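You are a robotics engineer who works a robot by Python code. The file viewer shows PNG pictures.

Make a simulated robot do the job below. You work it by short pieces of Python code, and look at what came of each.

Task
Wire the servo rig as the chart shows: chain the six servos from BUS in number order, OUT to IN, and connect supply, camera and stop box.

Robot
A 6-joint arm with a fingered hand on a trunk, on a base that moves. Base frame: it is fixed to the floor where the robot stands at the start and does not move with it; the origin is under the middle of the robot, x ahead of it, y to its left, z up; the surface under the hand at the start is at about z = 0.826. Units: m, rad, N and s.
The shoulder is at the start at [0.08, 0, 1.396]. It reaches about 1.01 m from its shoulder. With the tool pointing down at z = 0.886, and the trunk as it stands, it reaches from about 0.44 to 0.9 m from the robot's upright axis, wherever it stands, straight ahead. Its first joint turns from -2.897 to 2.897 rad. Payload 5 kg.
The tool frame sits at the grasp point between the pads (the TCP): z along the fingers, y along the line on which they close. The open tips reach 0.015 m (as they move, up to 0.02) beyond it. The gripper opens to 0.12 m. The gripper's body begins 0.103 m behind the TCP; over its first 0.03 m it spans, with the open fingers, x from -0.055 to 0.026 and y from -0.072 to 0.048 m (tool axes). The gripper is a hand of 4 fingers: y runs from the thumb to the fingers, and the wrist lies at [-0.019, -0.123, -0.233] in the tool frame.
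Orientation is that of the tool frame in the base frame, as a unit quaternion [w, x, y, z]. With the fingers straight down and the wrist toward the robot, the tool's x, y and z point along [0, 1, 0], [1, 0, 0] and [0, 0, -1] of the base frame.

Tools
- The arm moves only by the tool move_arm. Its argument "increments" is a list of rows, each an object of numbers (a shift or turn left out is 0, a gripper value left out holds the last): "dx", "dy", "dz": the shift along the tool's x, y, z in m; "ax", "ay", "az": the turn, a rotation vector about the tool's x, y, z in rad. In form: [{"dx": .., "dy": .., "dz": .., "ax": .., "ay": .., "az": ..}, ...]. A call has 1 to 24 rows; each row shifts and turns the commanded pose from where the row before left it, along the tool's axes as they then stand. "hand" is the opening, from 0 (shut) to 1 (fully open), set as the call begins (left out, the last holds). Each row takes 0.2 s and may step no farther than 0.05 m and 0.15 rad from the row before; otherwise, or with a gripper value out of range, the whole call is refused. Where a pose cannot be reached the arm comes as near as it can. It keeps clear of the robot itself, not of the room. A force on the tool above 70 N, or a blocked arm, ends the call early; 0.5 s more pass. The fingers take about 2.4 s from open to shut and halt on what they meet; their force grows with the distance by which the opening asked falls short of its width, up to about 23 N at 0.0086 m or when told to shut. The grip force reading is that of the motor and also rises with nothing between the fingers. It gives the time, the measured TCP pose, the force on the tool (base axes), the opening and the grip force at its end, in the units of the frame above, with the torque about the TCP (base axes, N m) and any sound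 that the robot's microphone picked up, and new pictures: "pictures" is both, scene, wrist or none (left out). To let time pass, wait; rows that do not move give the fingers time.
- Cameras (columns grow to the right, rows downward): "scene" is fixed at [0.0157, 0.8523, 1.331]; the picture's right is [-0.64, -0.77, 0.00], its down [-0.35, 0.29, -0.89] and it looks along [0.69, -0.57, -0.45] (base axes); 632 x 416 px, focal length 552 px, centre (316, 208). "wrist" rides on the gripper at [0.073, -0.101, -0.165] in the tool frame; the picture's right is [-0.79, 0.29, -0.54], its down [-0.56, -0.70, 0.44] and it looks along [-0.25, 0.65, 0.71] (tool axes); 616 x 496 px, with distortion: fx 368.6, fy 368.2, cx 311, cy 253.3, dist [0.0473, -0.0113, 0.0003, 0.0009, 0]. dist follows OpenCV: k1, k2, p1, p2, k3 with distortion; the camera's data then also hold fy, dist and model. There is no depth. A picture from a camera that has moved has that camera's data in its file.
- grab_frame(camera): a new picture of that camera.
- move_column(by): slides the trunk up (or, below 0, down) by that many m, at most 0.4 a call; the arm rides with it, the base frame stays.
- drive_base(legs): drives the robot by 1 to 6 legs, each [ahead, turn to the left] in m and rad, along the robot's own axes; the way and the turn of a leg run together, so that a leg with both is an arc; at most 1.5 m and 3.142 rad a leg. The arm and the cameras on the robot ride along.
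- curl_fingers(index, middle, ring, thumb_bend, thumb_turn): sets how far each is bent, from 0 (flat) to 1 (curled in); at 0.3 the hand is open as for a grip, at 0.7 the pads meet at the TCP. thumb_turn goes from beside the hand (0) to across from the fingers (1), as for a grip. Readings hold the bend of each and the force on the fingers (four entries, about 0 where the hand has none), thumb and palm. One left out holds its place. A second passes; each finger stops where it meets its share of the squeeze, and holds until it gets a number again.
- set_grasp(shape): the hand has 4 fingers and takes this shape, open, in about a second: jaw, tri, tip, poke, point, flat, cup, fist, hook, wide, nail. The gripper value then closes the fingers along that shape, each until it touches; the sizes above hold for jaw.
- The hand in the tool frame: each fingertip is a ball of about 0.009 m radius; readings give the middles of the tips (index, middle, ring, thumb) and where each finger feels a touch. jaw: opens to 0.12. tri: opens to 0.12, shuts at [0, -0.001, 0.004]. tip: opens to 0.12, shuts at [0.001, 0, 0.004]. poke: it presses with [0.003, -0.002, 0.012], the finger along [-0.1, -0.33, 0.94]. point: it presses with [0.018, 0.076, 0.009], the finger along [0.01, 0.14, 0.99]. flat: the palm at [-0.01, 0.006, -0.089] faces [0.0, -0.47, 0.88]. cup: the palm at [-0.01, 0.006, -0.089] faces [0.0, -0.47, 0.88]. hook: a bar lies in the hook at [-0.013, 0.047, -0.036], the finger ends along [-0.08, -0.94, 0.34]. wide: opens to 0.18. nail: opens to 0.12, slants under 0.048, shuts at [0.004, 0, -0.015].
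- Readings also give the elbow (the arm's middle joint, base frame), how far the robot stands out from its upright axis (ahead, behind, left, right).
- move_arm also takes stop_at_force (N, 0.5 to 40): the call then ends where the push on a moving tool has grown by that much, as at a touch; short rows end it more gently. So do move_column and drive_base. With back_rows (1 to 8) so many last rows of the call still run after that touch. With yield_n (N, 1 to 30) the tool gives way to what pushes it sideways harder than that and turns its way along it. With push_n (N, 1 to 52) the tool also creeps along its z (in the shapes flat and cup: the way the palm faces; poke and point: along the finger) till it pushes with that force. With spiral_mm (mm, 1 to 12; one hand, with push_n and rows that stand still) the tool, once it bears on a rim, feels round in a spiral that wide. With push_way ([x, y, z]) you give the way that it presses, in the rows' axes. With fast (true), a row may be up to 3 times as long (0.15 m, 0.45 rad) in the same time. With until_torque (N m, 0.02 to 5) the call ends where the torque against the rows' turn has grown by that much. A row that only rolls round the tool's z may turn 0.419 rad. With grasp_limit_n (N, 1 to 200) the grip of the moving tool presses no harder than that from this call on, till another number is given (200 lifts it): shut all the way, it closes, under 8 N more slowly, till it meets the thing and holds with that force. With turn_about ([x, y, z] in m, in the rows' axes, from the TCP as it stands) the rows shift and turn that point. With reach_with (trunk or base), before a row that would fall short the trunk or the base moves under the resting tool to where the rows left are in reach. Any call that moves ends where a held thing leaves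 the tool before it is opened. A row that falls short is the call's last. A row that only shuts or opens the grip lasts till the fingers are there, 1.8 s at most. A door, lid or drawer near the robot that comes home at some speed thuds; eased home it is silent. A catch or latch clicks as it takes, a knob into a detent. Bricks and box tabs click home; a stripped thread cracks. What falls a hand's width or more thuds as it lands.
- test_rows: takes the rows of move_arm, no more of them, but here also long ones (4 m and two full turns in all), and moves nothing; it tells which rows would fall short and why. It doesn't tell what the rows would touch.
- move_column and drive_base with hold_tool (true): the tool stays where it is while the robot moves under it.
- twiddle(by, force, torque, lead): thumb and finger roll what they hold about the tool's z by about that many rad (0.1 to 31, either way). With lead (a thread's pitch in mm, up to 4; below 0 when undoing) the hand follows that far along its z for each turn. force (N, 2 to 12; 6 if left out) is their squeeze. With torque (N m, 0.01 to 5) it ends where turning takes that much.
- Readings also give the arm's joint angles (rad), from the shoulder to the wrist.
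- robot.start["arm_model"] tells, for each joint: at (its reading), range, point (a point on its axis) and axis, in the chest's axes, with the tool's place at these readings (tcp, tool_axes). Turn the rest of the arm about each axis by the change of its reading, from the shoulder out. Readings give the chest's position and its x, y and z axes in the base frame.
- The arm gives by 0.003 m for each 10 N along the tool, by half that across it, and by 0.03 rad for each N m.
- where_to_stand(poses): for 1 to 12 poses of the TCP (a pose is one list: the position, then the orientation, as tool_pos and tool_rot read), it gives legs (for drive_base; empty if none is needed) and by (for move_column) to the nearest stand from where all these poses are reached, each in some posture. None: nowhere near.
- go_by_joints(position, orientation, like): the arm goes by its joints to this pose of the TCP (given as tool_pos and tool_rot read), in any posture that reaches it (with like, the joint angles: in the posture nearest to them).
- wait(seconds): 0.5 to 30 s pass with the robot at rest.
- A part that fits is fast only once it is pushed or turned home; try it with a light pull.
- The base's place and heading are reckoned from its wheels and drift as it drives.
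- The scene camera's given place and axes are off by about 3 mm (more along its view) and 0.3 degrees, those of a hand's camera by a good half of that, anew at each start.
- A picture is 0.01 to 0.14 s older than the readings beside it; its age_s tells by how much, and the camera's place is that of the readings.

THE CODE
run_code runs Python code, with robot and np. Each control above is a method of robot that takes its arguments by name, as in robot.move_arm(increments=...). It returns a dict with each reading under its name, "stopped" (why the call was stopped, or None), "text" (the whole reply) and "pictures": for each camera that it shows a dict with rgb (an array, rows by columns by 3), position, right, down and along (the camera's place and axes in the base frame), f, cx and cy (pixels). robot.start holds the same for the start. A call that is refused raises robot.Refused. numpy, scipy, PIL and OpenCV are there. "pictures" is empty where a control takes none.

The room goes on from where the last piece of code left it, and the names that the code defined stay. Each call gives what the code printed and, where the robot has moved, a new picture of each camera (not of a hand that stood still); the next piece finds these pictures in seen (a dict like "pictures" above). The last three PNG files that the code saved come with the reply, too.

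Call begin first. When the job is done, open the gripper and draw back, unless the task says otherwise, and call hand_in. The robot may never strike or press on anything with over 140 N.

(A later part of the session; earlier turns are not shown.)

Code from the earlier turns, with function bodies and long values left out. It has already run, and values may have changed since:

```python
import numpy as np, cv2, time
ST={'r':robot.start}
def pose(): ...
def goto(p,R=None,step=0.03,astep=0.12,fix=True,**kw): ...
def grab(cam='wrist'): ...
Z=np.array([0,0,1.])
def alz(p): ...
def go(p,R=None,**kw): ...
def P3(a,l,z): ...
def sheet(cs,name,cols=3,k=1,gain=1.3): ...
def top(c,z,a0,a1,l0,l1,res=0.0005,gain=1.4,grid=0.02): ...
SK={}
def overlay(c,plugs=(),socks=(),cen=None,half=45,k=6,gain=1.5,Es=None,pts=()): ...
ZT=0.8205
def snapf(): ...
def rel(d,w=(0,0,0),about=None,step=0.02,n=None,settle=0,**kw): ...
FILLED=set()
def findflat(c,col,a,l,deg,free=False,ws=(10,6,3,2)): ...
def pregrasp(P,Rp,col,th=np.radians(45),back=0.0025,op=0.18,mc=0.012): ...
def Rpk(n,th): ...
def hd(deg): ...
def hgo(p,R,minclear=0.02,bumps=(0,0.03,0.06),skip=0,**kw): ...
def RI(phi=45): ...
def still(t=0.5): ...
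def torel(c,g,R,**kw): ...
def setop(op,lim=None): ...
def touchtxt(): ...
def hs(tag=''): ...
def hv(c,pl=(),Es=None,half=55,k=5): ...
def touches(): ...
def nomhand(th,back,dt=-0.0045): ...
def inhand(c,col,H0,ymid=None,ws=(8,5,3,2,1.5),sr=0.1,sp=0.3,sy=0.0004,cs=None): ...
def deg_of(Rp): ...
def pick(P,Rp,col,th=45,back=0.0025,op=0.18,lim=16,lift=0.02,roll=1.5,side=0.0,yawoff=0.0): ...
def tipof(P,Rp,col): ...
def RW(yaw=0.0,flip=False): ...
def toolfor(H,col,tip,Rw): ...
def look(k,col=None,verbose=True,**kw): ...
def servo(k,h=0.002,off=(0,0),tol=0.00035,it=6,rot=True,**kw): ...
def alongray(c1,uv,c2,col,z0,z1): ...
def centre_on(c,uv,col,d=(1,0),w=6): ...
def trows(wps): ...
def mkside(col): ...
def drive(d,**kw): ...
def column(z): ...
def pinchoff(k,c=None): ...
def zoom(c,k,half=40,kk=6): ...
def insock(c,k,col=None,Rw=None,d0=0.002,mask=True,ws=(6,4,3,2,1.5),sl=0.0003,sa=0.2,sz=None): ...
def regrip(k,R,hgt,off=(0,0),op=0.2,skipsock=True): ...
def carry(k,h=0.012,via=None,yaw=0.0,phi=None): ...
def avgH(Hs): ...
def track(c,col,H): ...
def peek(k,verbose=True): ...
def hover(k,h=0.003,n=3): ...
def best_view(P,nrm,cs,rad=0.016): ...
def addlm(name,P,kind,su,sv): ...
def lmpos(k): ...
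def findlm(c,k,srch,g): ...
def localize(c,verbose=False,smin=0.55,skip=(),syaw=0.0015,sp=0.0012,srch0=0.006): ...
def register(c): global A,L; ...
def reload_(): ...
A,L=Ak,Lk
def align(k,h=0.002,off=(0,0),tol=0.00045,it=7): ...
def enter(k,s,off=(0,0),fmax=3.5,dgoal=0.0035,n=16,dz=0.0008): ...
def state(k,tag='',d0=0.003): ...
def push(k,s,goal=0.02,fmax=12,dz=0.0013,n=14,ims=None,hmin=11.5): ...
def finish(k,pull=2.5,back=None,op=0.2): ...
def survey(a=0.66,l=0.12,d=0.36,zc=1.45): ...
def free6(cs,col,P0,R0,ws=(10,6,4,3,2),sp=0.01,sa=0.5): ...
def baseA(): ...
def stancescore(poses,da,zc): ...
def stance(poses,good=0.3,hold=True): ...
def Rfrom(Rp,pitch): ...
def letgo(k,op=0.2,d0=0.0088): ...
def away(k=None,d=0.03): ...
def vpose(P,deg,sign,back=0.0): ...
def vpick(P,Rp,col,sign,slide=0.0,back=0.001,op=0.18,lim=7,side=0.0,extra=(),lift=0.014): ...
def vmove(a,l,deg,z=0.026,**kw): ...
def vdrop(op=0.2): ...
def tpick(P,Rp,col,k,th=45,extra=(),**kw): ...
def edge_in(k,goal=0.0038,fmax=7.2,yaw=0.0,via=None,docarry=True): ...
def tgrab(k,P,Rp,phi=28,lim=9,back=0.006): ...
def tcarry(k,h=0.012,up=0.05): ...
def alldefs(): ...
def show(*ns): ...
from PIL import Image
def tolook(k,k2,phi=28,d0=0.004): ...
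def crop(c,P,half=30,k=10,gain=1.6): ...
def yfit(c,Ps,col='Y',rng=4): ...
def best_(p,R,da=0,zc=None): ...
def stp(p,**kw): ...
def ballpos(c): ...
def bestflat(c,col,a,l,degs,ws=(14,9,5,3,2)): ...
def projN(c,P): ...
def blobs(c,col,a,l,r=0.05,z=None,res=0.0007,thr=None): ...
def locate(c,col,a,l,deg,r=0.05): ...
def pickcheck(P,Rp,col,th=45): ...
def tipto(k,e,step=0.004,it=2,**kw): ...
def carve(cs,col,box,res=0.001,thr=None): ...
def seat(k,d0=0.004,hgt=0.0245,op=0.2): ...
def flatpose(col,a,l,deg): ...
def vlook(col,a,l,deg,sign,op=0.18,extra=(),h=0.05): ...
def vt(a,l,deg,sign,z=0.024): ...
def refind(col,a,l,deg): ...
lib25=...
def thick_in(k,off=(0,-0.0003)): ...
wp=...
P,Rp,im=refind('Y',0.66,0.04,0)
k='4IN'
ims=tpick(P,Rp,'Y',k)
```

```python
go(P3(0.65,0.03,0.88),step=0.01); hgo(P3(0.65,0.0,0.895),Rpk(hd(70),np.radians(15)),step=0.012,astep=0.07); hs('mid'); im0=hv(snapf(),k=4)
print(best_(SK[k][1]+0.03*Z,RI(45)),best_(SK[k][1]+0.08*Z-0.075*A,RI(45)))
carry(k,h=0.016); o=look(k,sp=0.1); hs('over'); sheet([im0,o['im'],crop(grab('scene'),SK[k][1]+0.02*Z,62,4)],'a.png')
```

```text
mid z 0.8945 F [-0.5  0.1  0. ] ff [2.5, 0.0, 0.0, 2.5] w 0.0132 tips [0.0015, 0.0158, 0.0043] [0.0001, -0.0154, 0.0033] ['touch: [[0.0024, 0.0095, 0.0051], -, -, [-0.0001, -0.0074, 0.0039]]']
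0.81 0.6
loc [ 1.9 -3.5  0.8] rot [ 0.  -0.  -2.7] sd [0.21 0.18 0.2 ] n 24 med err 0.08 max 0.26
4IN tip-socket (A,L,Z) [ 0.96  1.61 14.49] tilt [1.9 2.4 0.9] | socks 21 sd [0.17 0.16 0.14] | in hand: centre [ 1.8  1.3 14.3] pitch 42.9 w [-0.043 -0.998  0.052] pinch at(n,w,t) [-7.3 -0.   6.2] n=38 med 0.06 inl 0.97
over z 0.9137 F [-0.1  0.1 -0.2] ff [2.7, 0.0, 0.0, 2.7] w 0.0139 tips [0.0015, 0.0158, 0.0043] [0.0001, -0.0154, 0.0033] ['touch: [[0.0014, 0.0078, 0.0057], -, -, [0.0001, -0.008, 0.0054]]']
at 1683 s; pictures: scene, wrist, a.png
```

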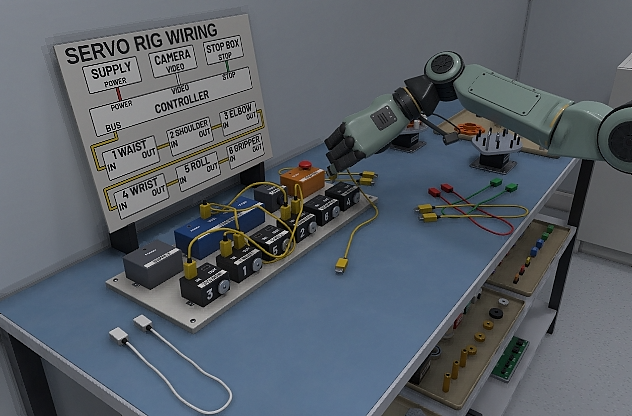

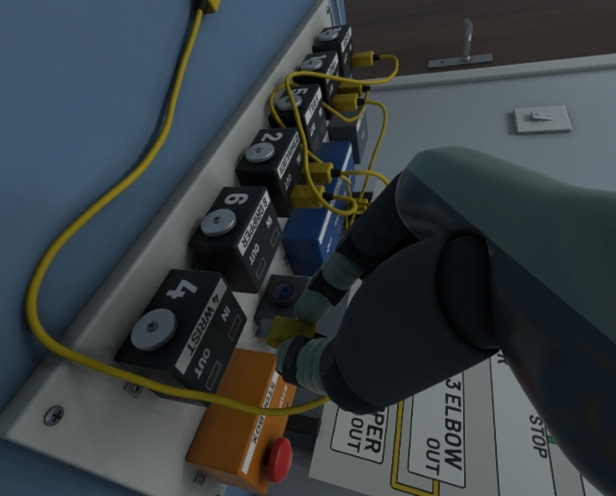

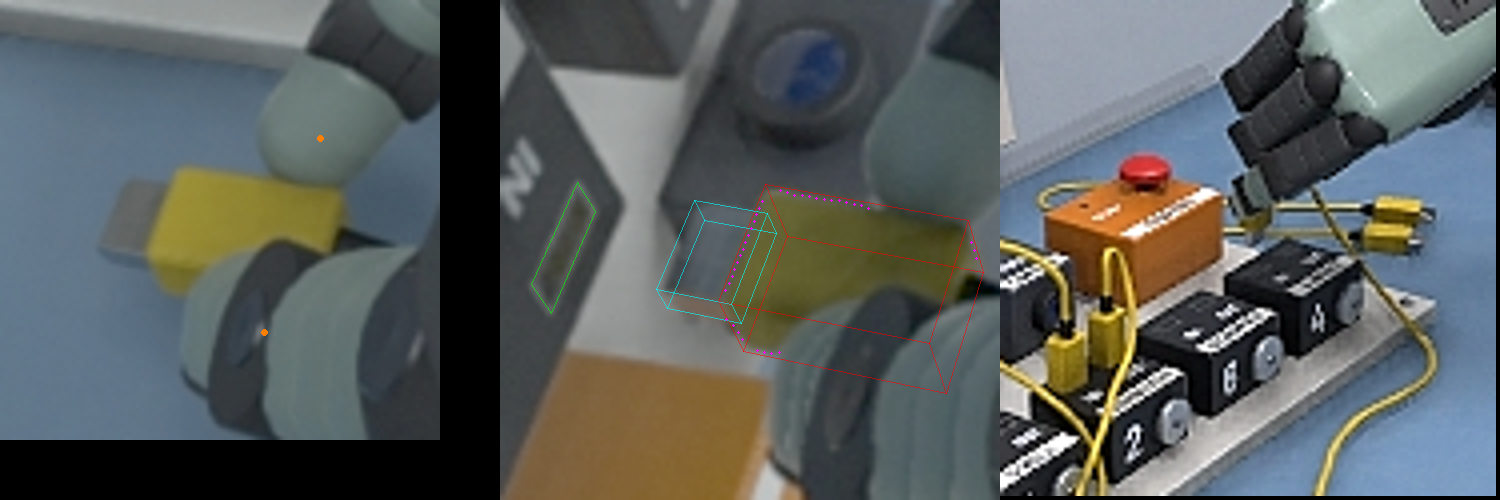

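```python
lib25+='''
def away(k=None,d=0.03):
    if k: FILLED.add(k)
    R=pose()[1]
    if R[:,2]@A>0.4: rel(-R[:,2]*0.02-0.01*A,step=0.006,stop_at_force=3); rel(-R[:,2]*0.025-0.01*A,step=0.006,stop_at_force=3); rel(0.02*Z,step=0.01)
    else: rel(-R[:,2]*d+0.005*Z,step=0.008,stop_at_force=4); rel(0.03*Z,step=0.01)
'''
exec(lib25)
st,ims=edge_in(k,docarry=False); print(st,ST['heard']); sheet(ims,'a.png')
if st=='standing':
    s,ims=seat(k); sheet(ims,'b.png'); print(ST['heard'],FILLED)
```

```text
4IN tip-socket (A,L,Z) [-0.08  0.31  2.64] tilt [-1.3 -0.3 -2.5] | socks 19 sd [0.17 0.16 0.13] | in hand: centre [ 2.4  0.2 12.3] pitch 43.8 w [-0.049 -0.999  0.016] pinch at(n,w,t) [-6.4 -0.   3.9] n=38 med 0.07 inl 0.92
enter: in steps 8 tip [ 0.1  0.  -1.9] F [-0.9  0.5  3.7]
no snap [(1.9, 4.8), (1.9, 5.8), (3.7, 6.0), (3.6, 5.7), (3.8, 6.5), (3.8, 6.7)]   pinch [-4.2  0.8 23.1] on plug [-5.1 -0.6  3.9] F [-1.2 -0.1  6.7] ff 6.7 depth 3.8 lean -2 0 yaw 2 n=30
released: depth 4.3 off [ 0. -0.] top leans (A,L) 2.4 1.2 yaw 2.1 sd [0.9 1.7 2.5] n=44 med 0.08 F [-0.   0.4 -0.1]
standing []
regrip off [-0.5  0.1 -0.2] 19
  pinch [-0.2  1.  24.6] on plug [-6.6 -1.2  0. ] F [-0.2  0.6  0.3] ff 10.8 depth 3.9 lean -0 -1 yaw 2 n=49
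  >> heard: snap
snap [(4.0, 1.8), (4.0, 3.0), (4.1, 5.1), (4.2, 6.2), (4.3, 8.0), (7.5, 7.2), (8.1, 6.8), (9.4, 7.6)]   pinch [-1.4  0.2 18.8] on plug [-6.   1.   3.2] F [1.2 1.7 7.6] ff 12.2 depth 9.4 lean 5 3 yaw -3 n=44
released: depth 9.2 off [ 0.1 -0.2] top leans (A,L) 5.0 1.6 yaw -0.9 sd [0.9 1.7 2.4] n=51 med 0.12 F [-0.   0.2 -0.2]
depth 9.1 off [ 0.1 -0.3] top leans (A,L) 2.4 1.3 yaw -1.3 sd [1.1 2.6 2.2] n=39 med 0.12
[] {'1IN', '1OUT', '3IN', '2IN', '2OUT', 'BUS', '4IN'}
at 1755 s; pictures: scene, wrist, a.png, b.png
```

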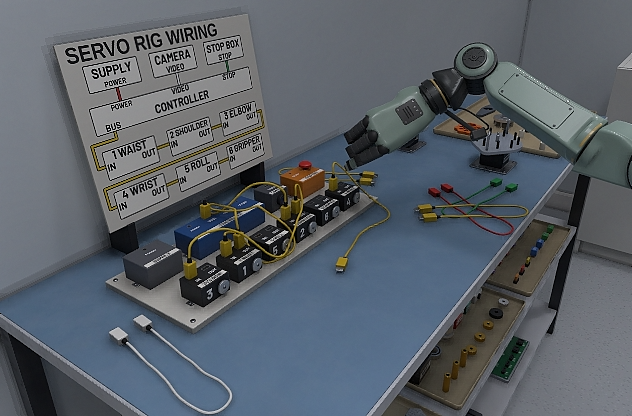

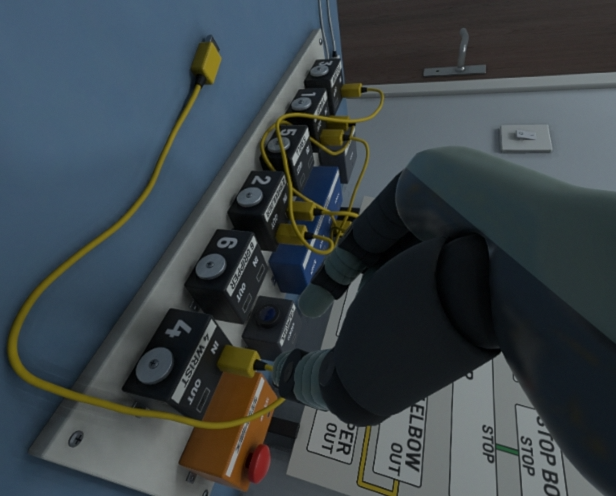

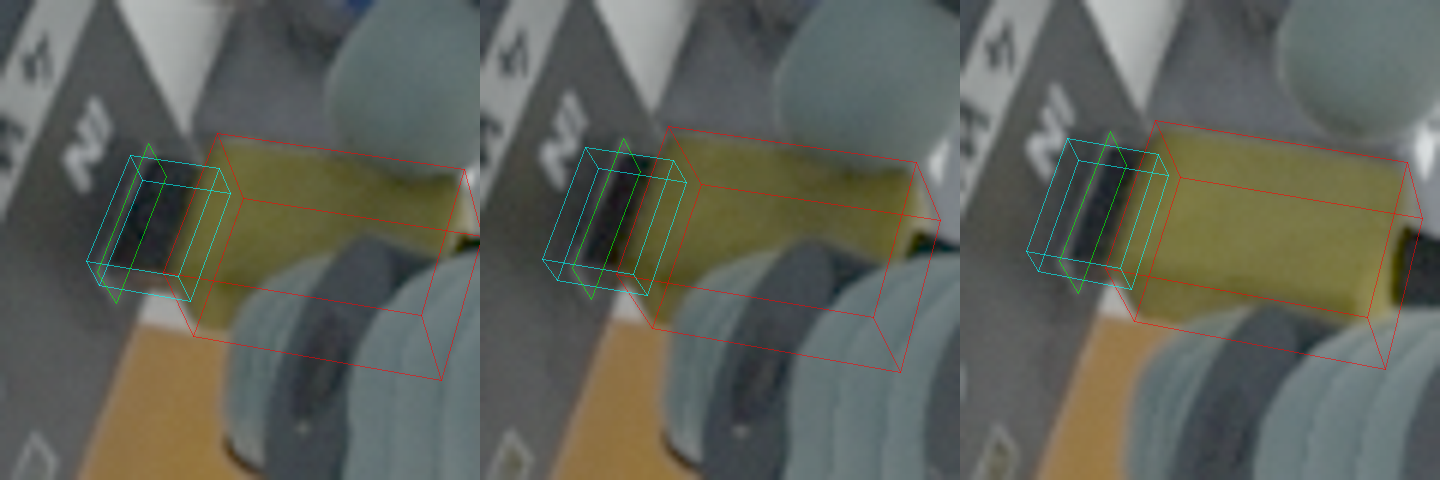

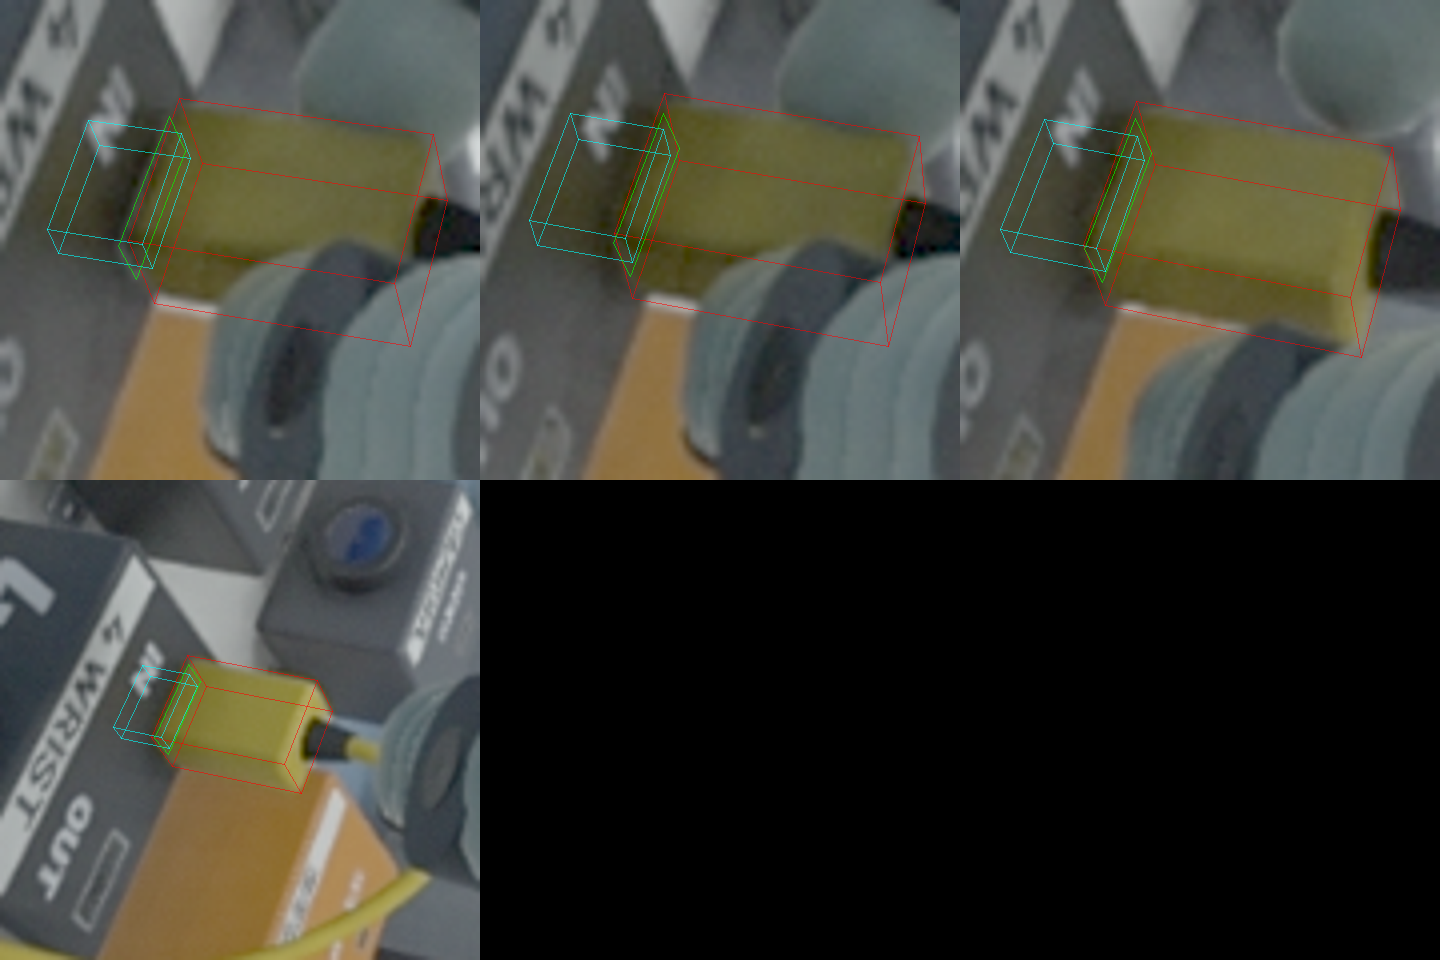

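```python
rel(-0.02*A+0.02*Z,step=0.012); drive(0.0-baseA())
c=survey(0.66,0.08,0.36)
P,Rp,info=locate(c,'Y',0.655,0.15,110,r=0.06); pickcheck(P,Rp,'Y')
top(c,ZT+0.006,0.5,0.9,-0.12,0.42,res=0.0005).save('b.png')
```

```text
base [0.0001, -0.0003, 0.272]
chest z 1.4472 [0.089, 0.394, 0.0, 1.698, 0.215, -1.456, -0.628]
loc [-2.3  1.2  0.9] rot [ 0.6  0.7 -0.7] sd [0.16 0.17 0.23] n 39 med err 0.10 max 0.29
found A 0.6479 L 0.1572 z 0.8263 deg 109.2 44 0.37 0.98
clear 0.0008 (3, 8) 0.0041 (3, 3) reach [0.82, 0.33, 0.35]
at 1765 s; pictures: scene, wrist, b.png
```

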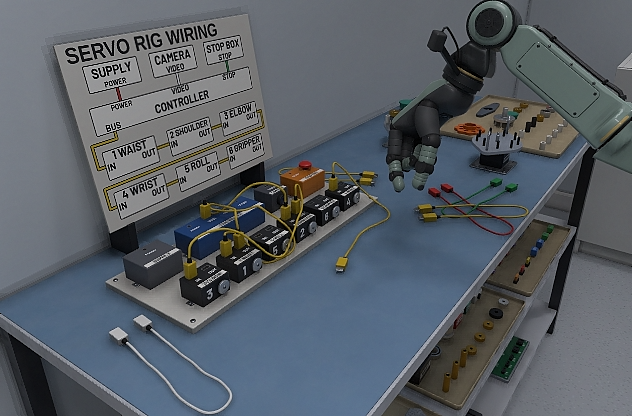

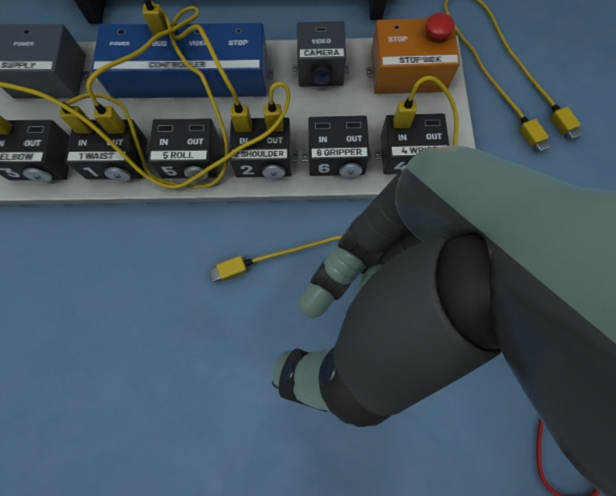

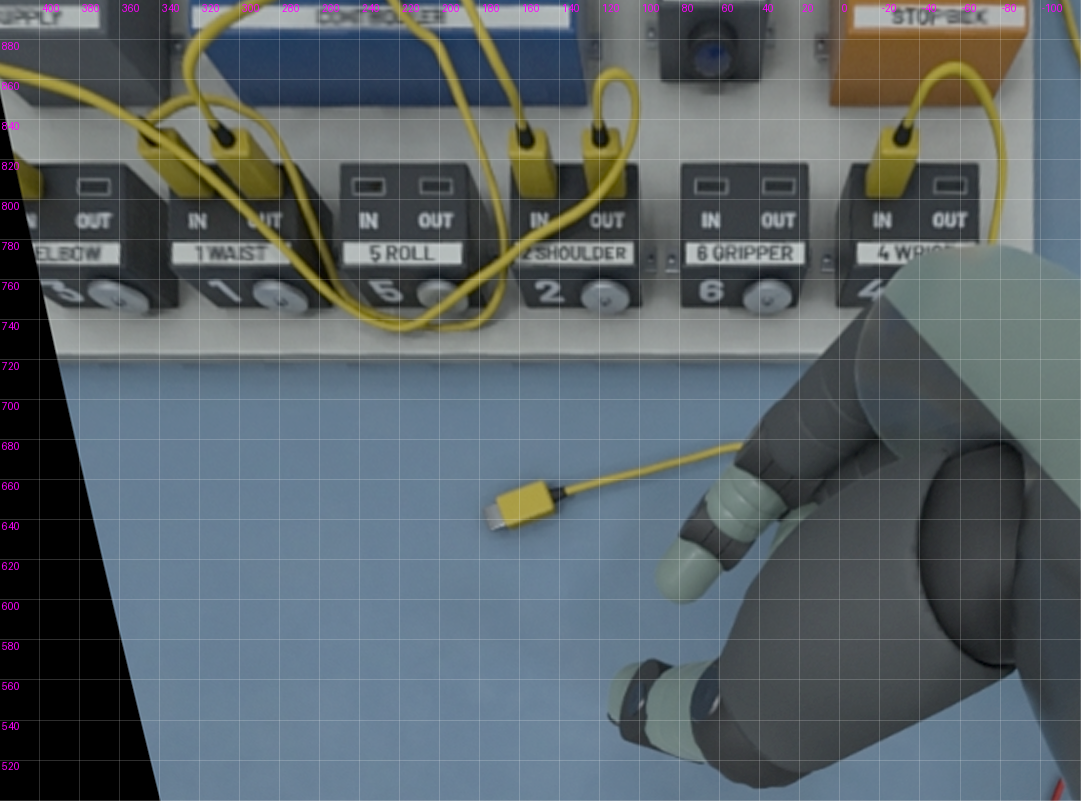

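```python
c,P,Rp,info=pregrasp(P,Rp,'Y',np.radians(43),0.004,0.18)
a=alz(P); P2,Rp2,i2=findflat(c,'Ys',a[0],a[1],deg_of(Rp)); print(i2['n'],i2['med'],i2['inl'])
sheet([overlay(c,[(P,Rp,'Y')],Es=info['Es'][0],half=55,k=4),overlay(c,[(P2,Rp2,'Ys')],half=55,k=4)],'a.png')
```

```text
pre A 0.6447 L 0.1548 z 0.8259 deg 109.7 68 0.21 1.0
64 0.5145029137466496 0.5230769230769231
at 1769 s; pictures: scene, wrist, a.png
```

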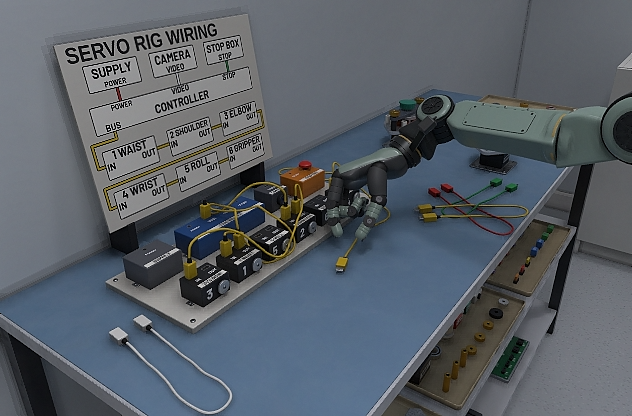

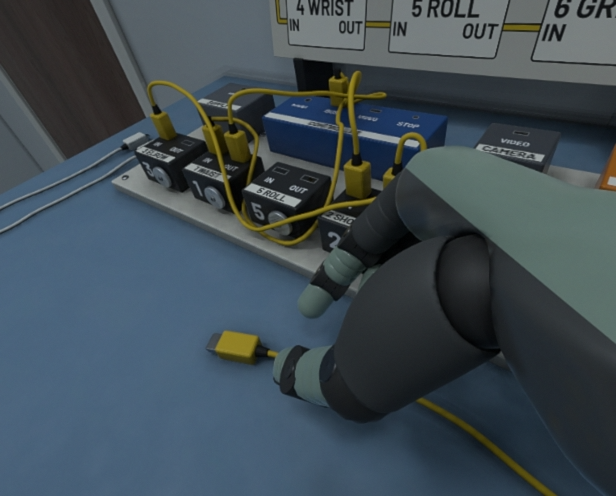

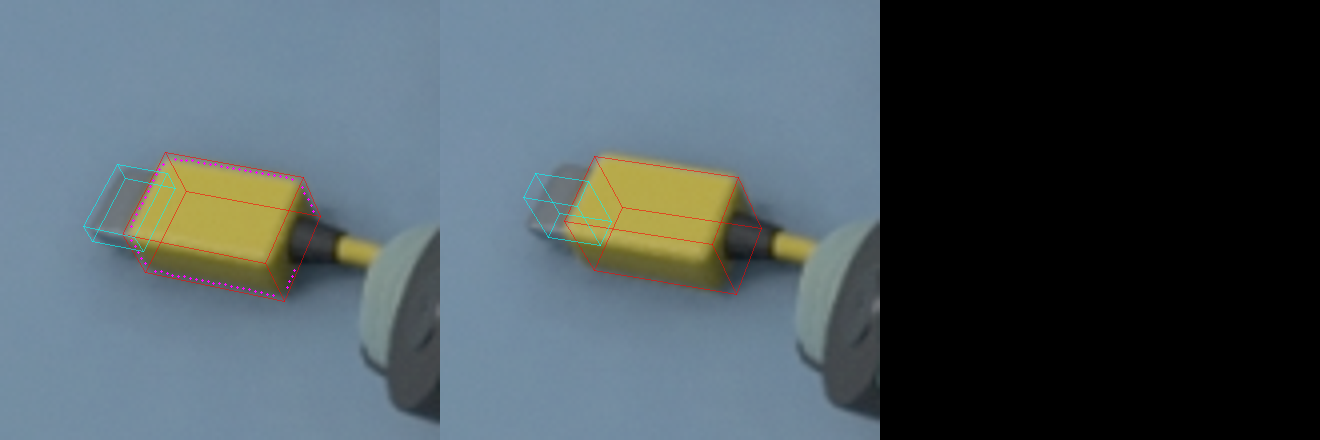

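```python
k='5IN'; ST['centred']=False; ST['heard']=[]
ims=pick(P,Rp,'Y',th=43)
carry(k,h=0.016); o=look(k,sp=0.1); hs('over'); sheet(ims+[o['im']],'a.png'); crop(grab('scene'),SK['5OUT'][1]+0.02*Z,100,4).save('b.png'); print(ST['heard'])
```

```text
pre A 0.6467 L 0.1564 z 0.8262 deg 110.0 65 0.1 1.0
STOPPED: stopped in row 9: the force on the tool changed by as much as was asked; th
press z 0.8348 F [0.  0.  2.6] ff [1.1, 0.0, 0.0, 1.4] w 0.0215 tips [0.0013, 0.0208, 0.0055] [-0.0001, -0.0206, 0.004] ['touch: [[-0.0049, 0.0213, 0.0136], -, -, [-0.0073, -0.0228, 0.0151]]']
held z 0.8567 F [-0.5 -0.1 -0.2] ff [3.0, 0.1, 0.0, 3.1] w 0.0129 tips [0.0024, 0.014, 0.0049] [0.0013, -0.0151, 0.0038] ['touch: [[0.0006, 0.0089, 0.005], -, -, [-0.0009, -0.0084, 0.0039]]']
in hand: centre [ 0.5  0.3 10.6] pitch 44.4 w [-0.033 -0.999  0.018] pinch at(n,w,t) [-4.6  0.   4.4] n=30 med 0.04 inl 1.00
loc [0.5 1.4 0.1] rot [0.9 0.3 2.2] sd [0.11 0.08 0.1 ] n 23 med err 0.09 max 0.42
5IN tip-socket (A,L,Z) [ 0.17 -2.57 14.06] tilt [-0.7  5.2 -0.2] | socks 18 sd [0.12 0.09 0.1 ] | in hand: centre [ 0.9  0.1 10.3] pitch 39.0 w [-0.036 -0.999  0.008] pinch at(n,w,t) [-4.  -0.   4.3] n=28 med 0.06 inl 1.00
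over z 0.9104 F [ 0.1  0.1 -0.1] ff [3.0, 0.1, 0.1, 3.0] w 0.0129 tips [0.0024, 0.014, 0.0049] [0.0013, -0.0151, 0.0038] ['touch: [[0.0014, 0.008, 0.0047], -, -, [0.0007, -0.0075, 0.0036]]']
[]
at 1794 s; pictures: scene, wrist, a.png, b.png
```

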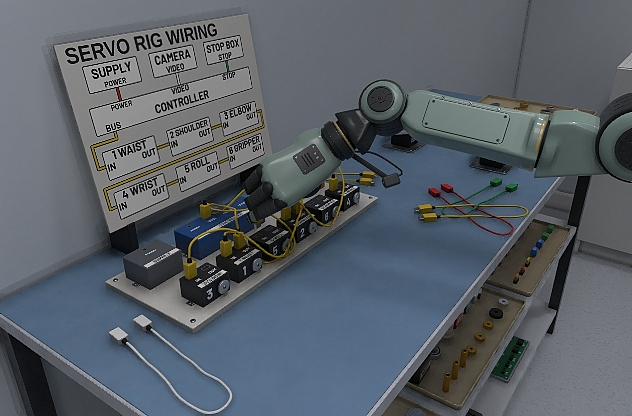

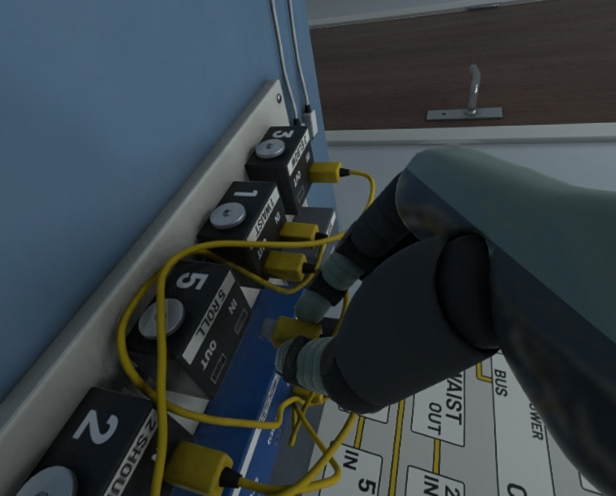

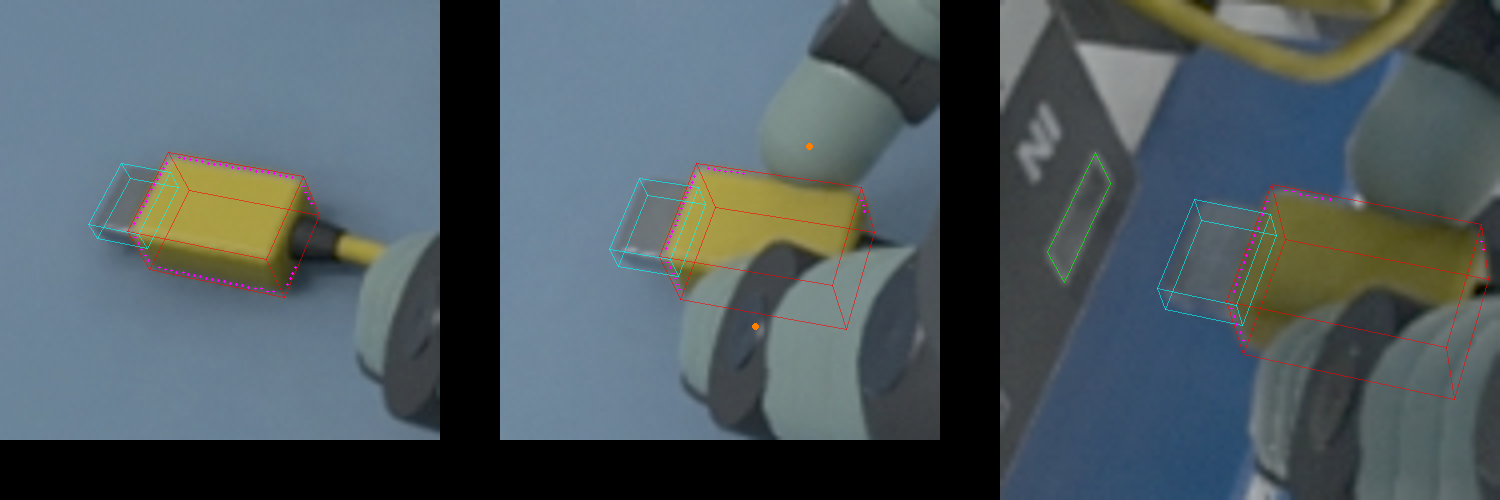

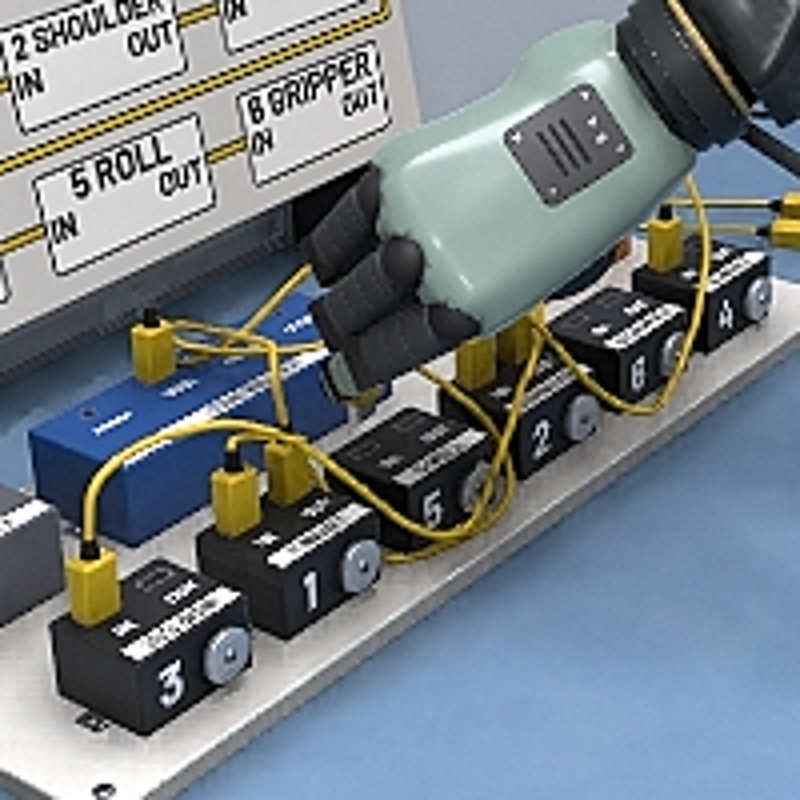

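```python
st,ims=edge_in(k,docarry=False); print(st,ST['heard'])
if st=='standing':
    away(); still(); ims.append(crop(grab('scene'),SK[k][1]+0.02*Z,60,4))
sheet(ims,'a.png')
```

```text
5IN tip-socket (A,L,Z) [0.49 1.24 2.43] tilt [2.2 1.  0.1] | socks 15 sd [0.13 0.1  0.09] | in hand: centre [ 0.9  0.3 10.8] pitch 38.0 w [-0.016 -0.999  0.042] pinch at(n,w,t) [-4.1 -0.   4.7] n=30 med 0.05 inl 1.00
enter: in steps 10 tip [ 0.2 -0.4 -2.4] F [-1.2  0.1  4.1]
no snap [(3.0, 5.1), (3.4, 4.6), (3.7, 5.0), (4.1, 6.3)]   pinch [-4.8  0.4 20.4] on plug [-2.2 -0.1  4.9] F [-1.8 -0.6  6.3] ff 6.3 depth 4.1 lean 0 1 yaw 1 n=23
released: depth 4.4 off [-0.  0.] top leans (A,L) -0.5 0.5 yaw 1.3 sd [1.  1.9 3.3] n=43 med 0.05 F [ 0.1 -0.1  0. ]
standing []
at 1832 s; pictures: scene, wrist, a.png
```

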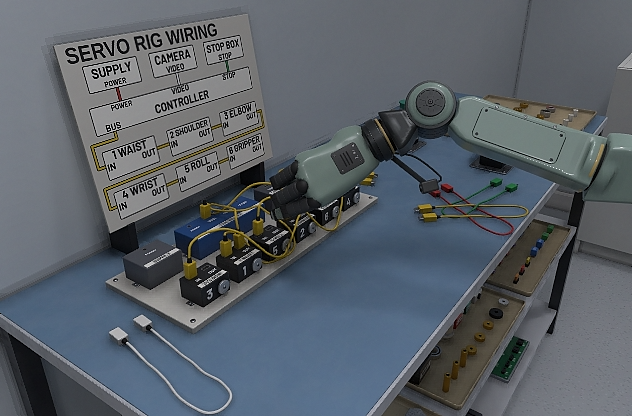

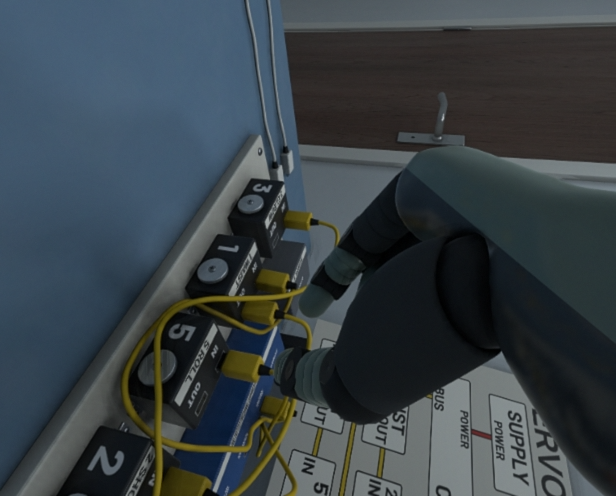

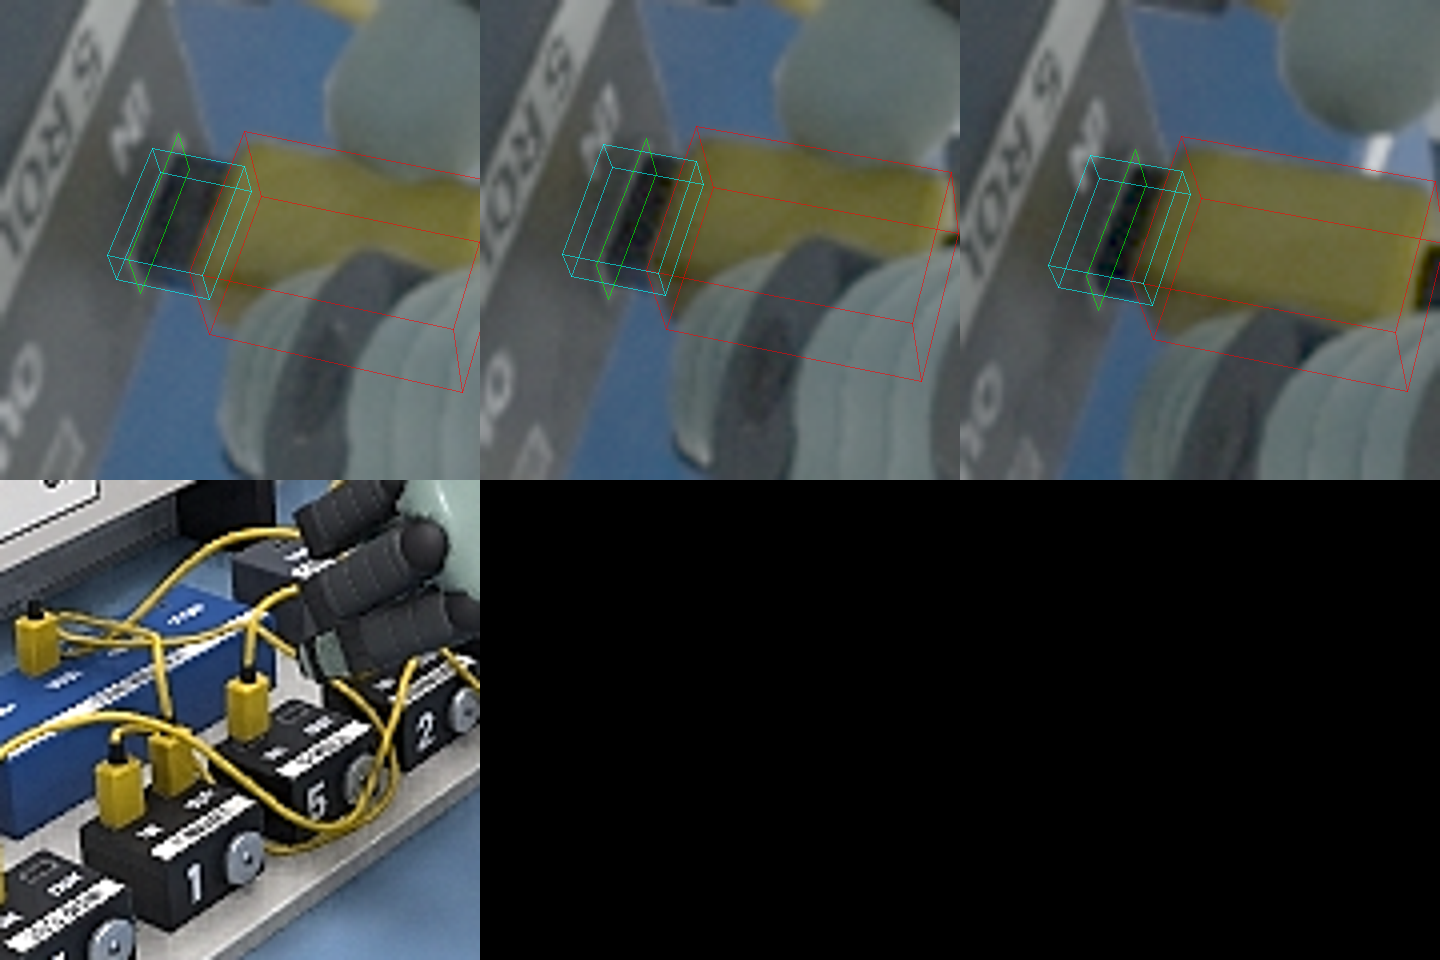

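```python
ST['centred']=True
go(np.r_[pose()[0][:2],0.97])
for ph in (12,16,20,28): print(ph,[[float(best_(SK[kk][1]+h*Z,RT(ph),aa-baseA(),zc)) for kk,h in (('5IN',0.03),('5IN',0.1),('3OUT',0.02),('3OUT',0.1))] for aa,zc in ((0,1.45),(0,1.38),(0.05,1.38),(0.05,1.45),(0.11,1.45),(0.11,1.38))])
```

```text
12 [[0.76, 0.74, -0.01, 0.53], [0.74, 0.58, 0.49, 0.67], [0.63, 0.48, 0.71, 0.54], [0.81, 0.63, 0.6, 0.69], [0.7, 0.53, 0.75, 0.56], [0.53, 0.37, 0.58, 0.41]]
16 [[0.7, 0.73, -0.02, 0.41], [0.73, 0.58, 0.36, 0.65], [0.62, 0.47, 0.7, 0.53], [0.79, 0.62, 0.49, 0.68], [0.68, 0.52, 0.73, 0.54], [0.52, 0.37, 0.56, 0.4]]
20 [[0.63, 0.73, -0.03, 0.21], [0.73, 0.58, -0.0, 0.56], [0.62, 0.47, 0.69, 0.52], [0.78, 0.62, 0.34, 0.67], [0.67, 0.51, 0.71, 0.53], [0.51, 0.36, 0.55, 0.39]]
28 [[0.44, 0.72, -0.05, -0.02], [0.72, 0.58, -0.02, 0.24], [0.6, 0.47, 0.45, 0.52], [0.76, 0.6, -0.02, 0.5], [0.64, 0.49, 0.58, 0.51], [0.49, 0.36, 0.53, 0.38]]
at 1833 s; pictures: scene, wrist
```

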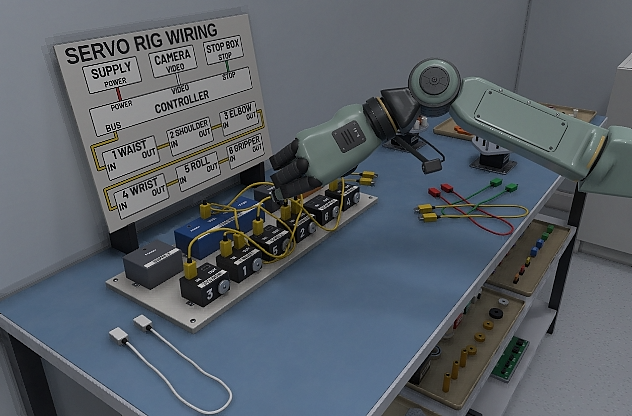

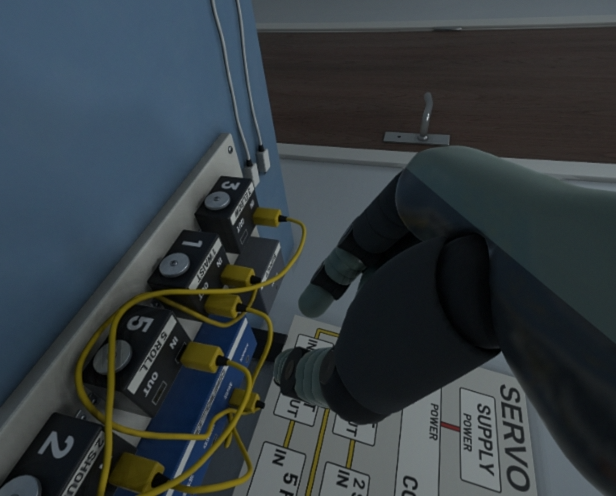

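```python
drive(0.05-baseA(),hold_tool=True); column(1.42)
P,Rp,info,im=tolook('5IN','3OUT',phi=17); sheet([im,crop(grab('scene'),SK[k][1]+0.02*Z,64,5)],'a.png')
```

```text
base [0.046, 0.0121, 0.271]
chest z 1.4211 [-0.236, 0.141, 0.0, 1.852, 0.504, -1.051, -1.627]
loc [ 1.9 -2.7  0.1] rot [-1.4  0.7 -2.9] sd [0.11 0.09 0.11] n 22 med err 0.12 max 0.24
depth 4.8 off [-0.1 -0.2] top leans (A,L) -2.7 -1.3 yaw 1.6 sd [0.9 0.5 0.8] n=59 med 0.05 24
at 1842 s; pictures: scene, wrist, a.png
```

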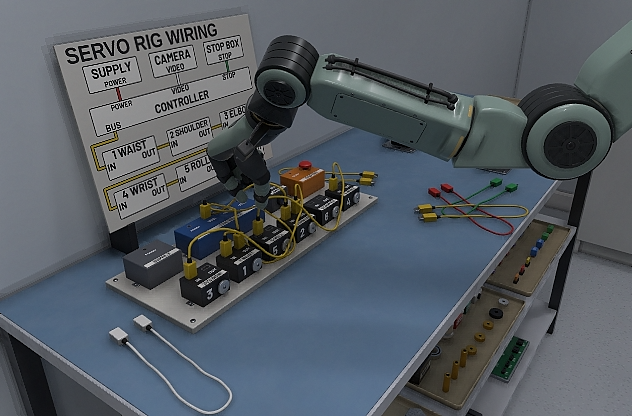

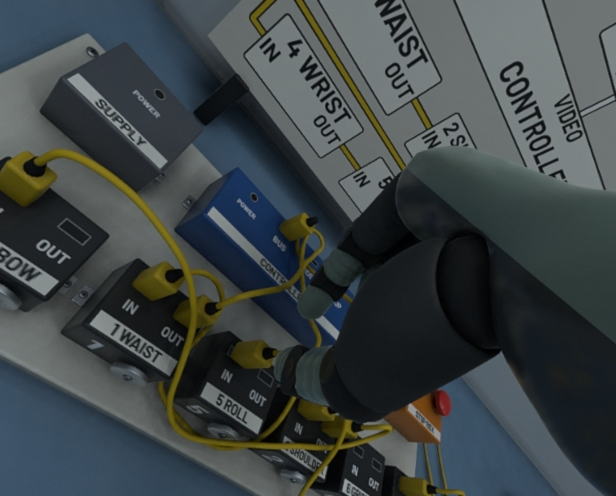

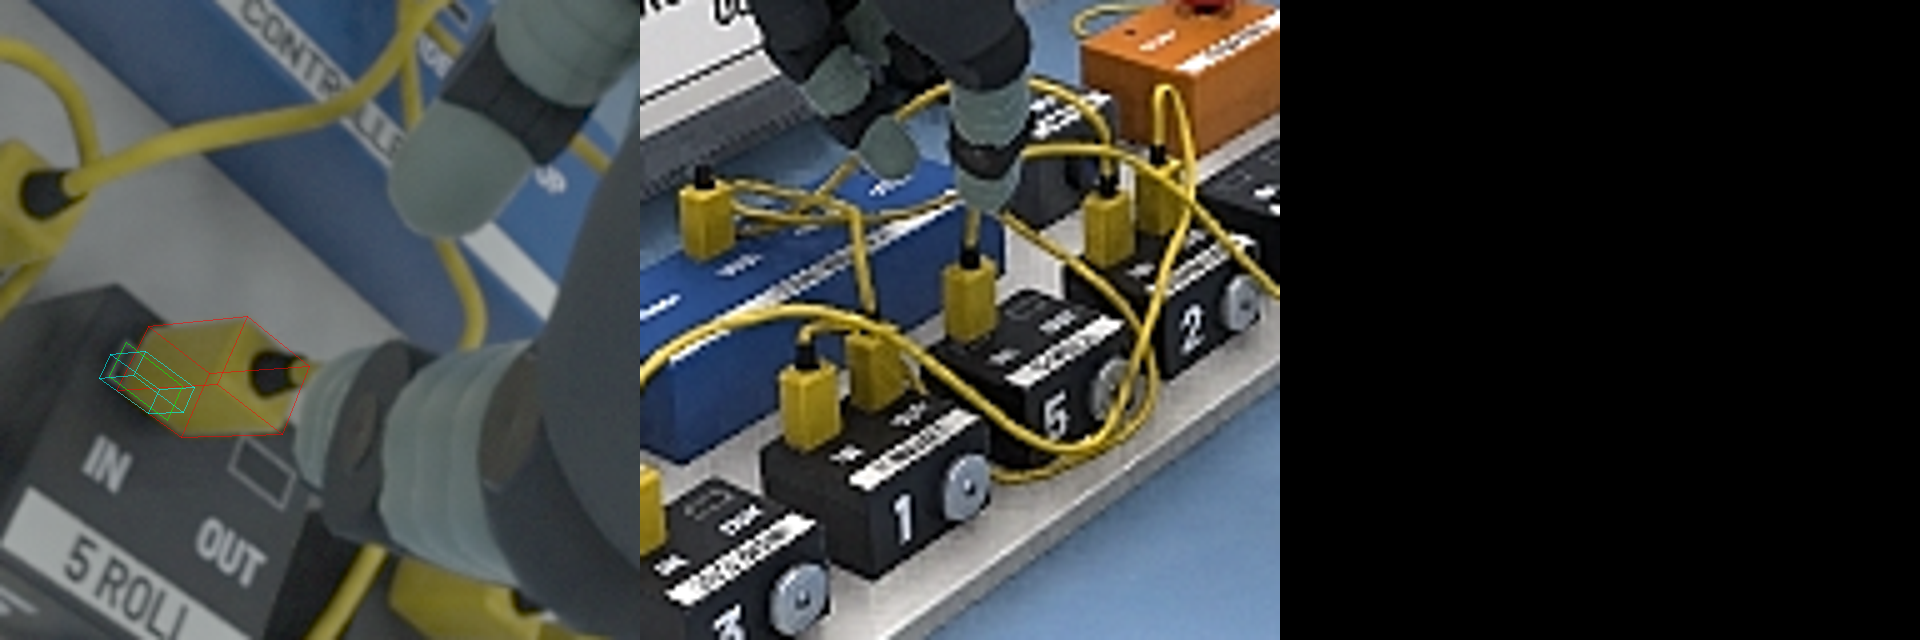

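```python
im=tgrab('5IN',P,Rp,phi=17); k='3OUT'; ST['Rw']=RW(np.radians(-90)); ims=[]
def tipgo(k,e,step=0.008,**kw):
    p,R=toolfor(ST['H'],ST['col'],SK[k][1]+P3(*e),ST['Rw']); r=goto(p,R,step=step,**kw); F=still(); print('at',e,'F',alz(F).round(1),ST['heard']); return F
for e in ((0.005,-0.122,0.060),(0.024,-0.07,0.062),(0.026,-0.035,0.052)):
    F=tipgo(k,e); ims.append(crop(grab('scene'),SK['5OUT'][1]+0.03*Z,115,3))
    if np.linalg.norm(F)>1.3: break
sheet(ims,'a.png')
```

```text
regrip off [-0.5 -0.3 -0.3] 21
out z 0.9071 F [-0.2 -0.4 -0.1] ff [10.0, 0.0, 0.1, 10.0] w 0.0026 tips [0.0025, 0.0124, 0.0062] [-0.0011, -0.0143, 0.0041] ['touch: [[0.0025, 0.0067, 0.006], -, -, [-0.0011, -0.0056, 0.0039]]']
in hand: centre [ 1.2  0.  11.8] pitch 72.1 w [-0.049 -0.999  0.013] pinch at(n,w,t) [-6.7  0.   1.3] n=41 med 0.11 inl 1.00
at (0.005, -0.122, 0.06) F [-0.3  0.2 -0.5] []
at (0.024, -0.07, 0.062) F [-0.5 -0.4  0.1] []
at (0.026, -0.035, 0.052) F [-0.2 -0.3 -0.6] []
at 1859 s; pictures: scene, wrist
```

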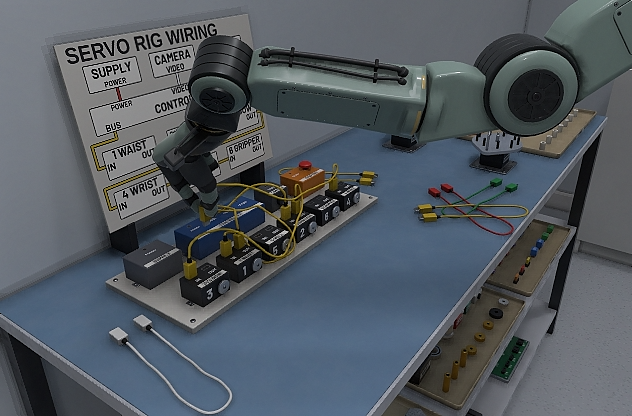

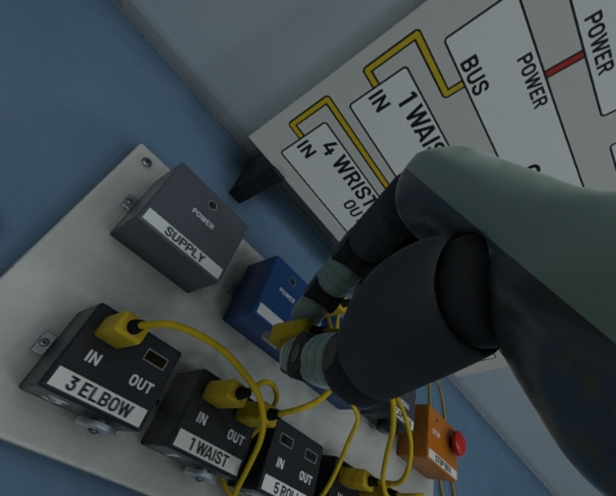

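```python
crop(grab('scene'),SK['5OUT'][1]+0.03*Z,110,5).save('b.png')
```

```text
at 1859 s; pictures: b.png
```

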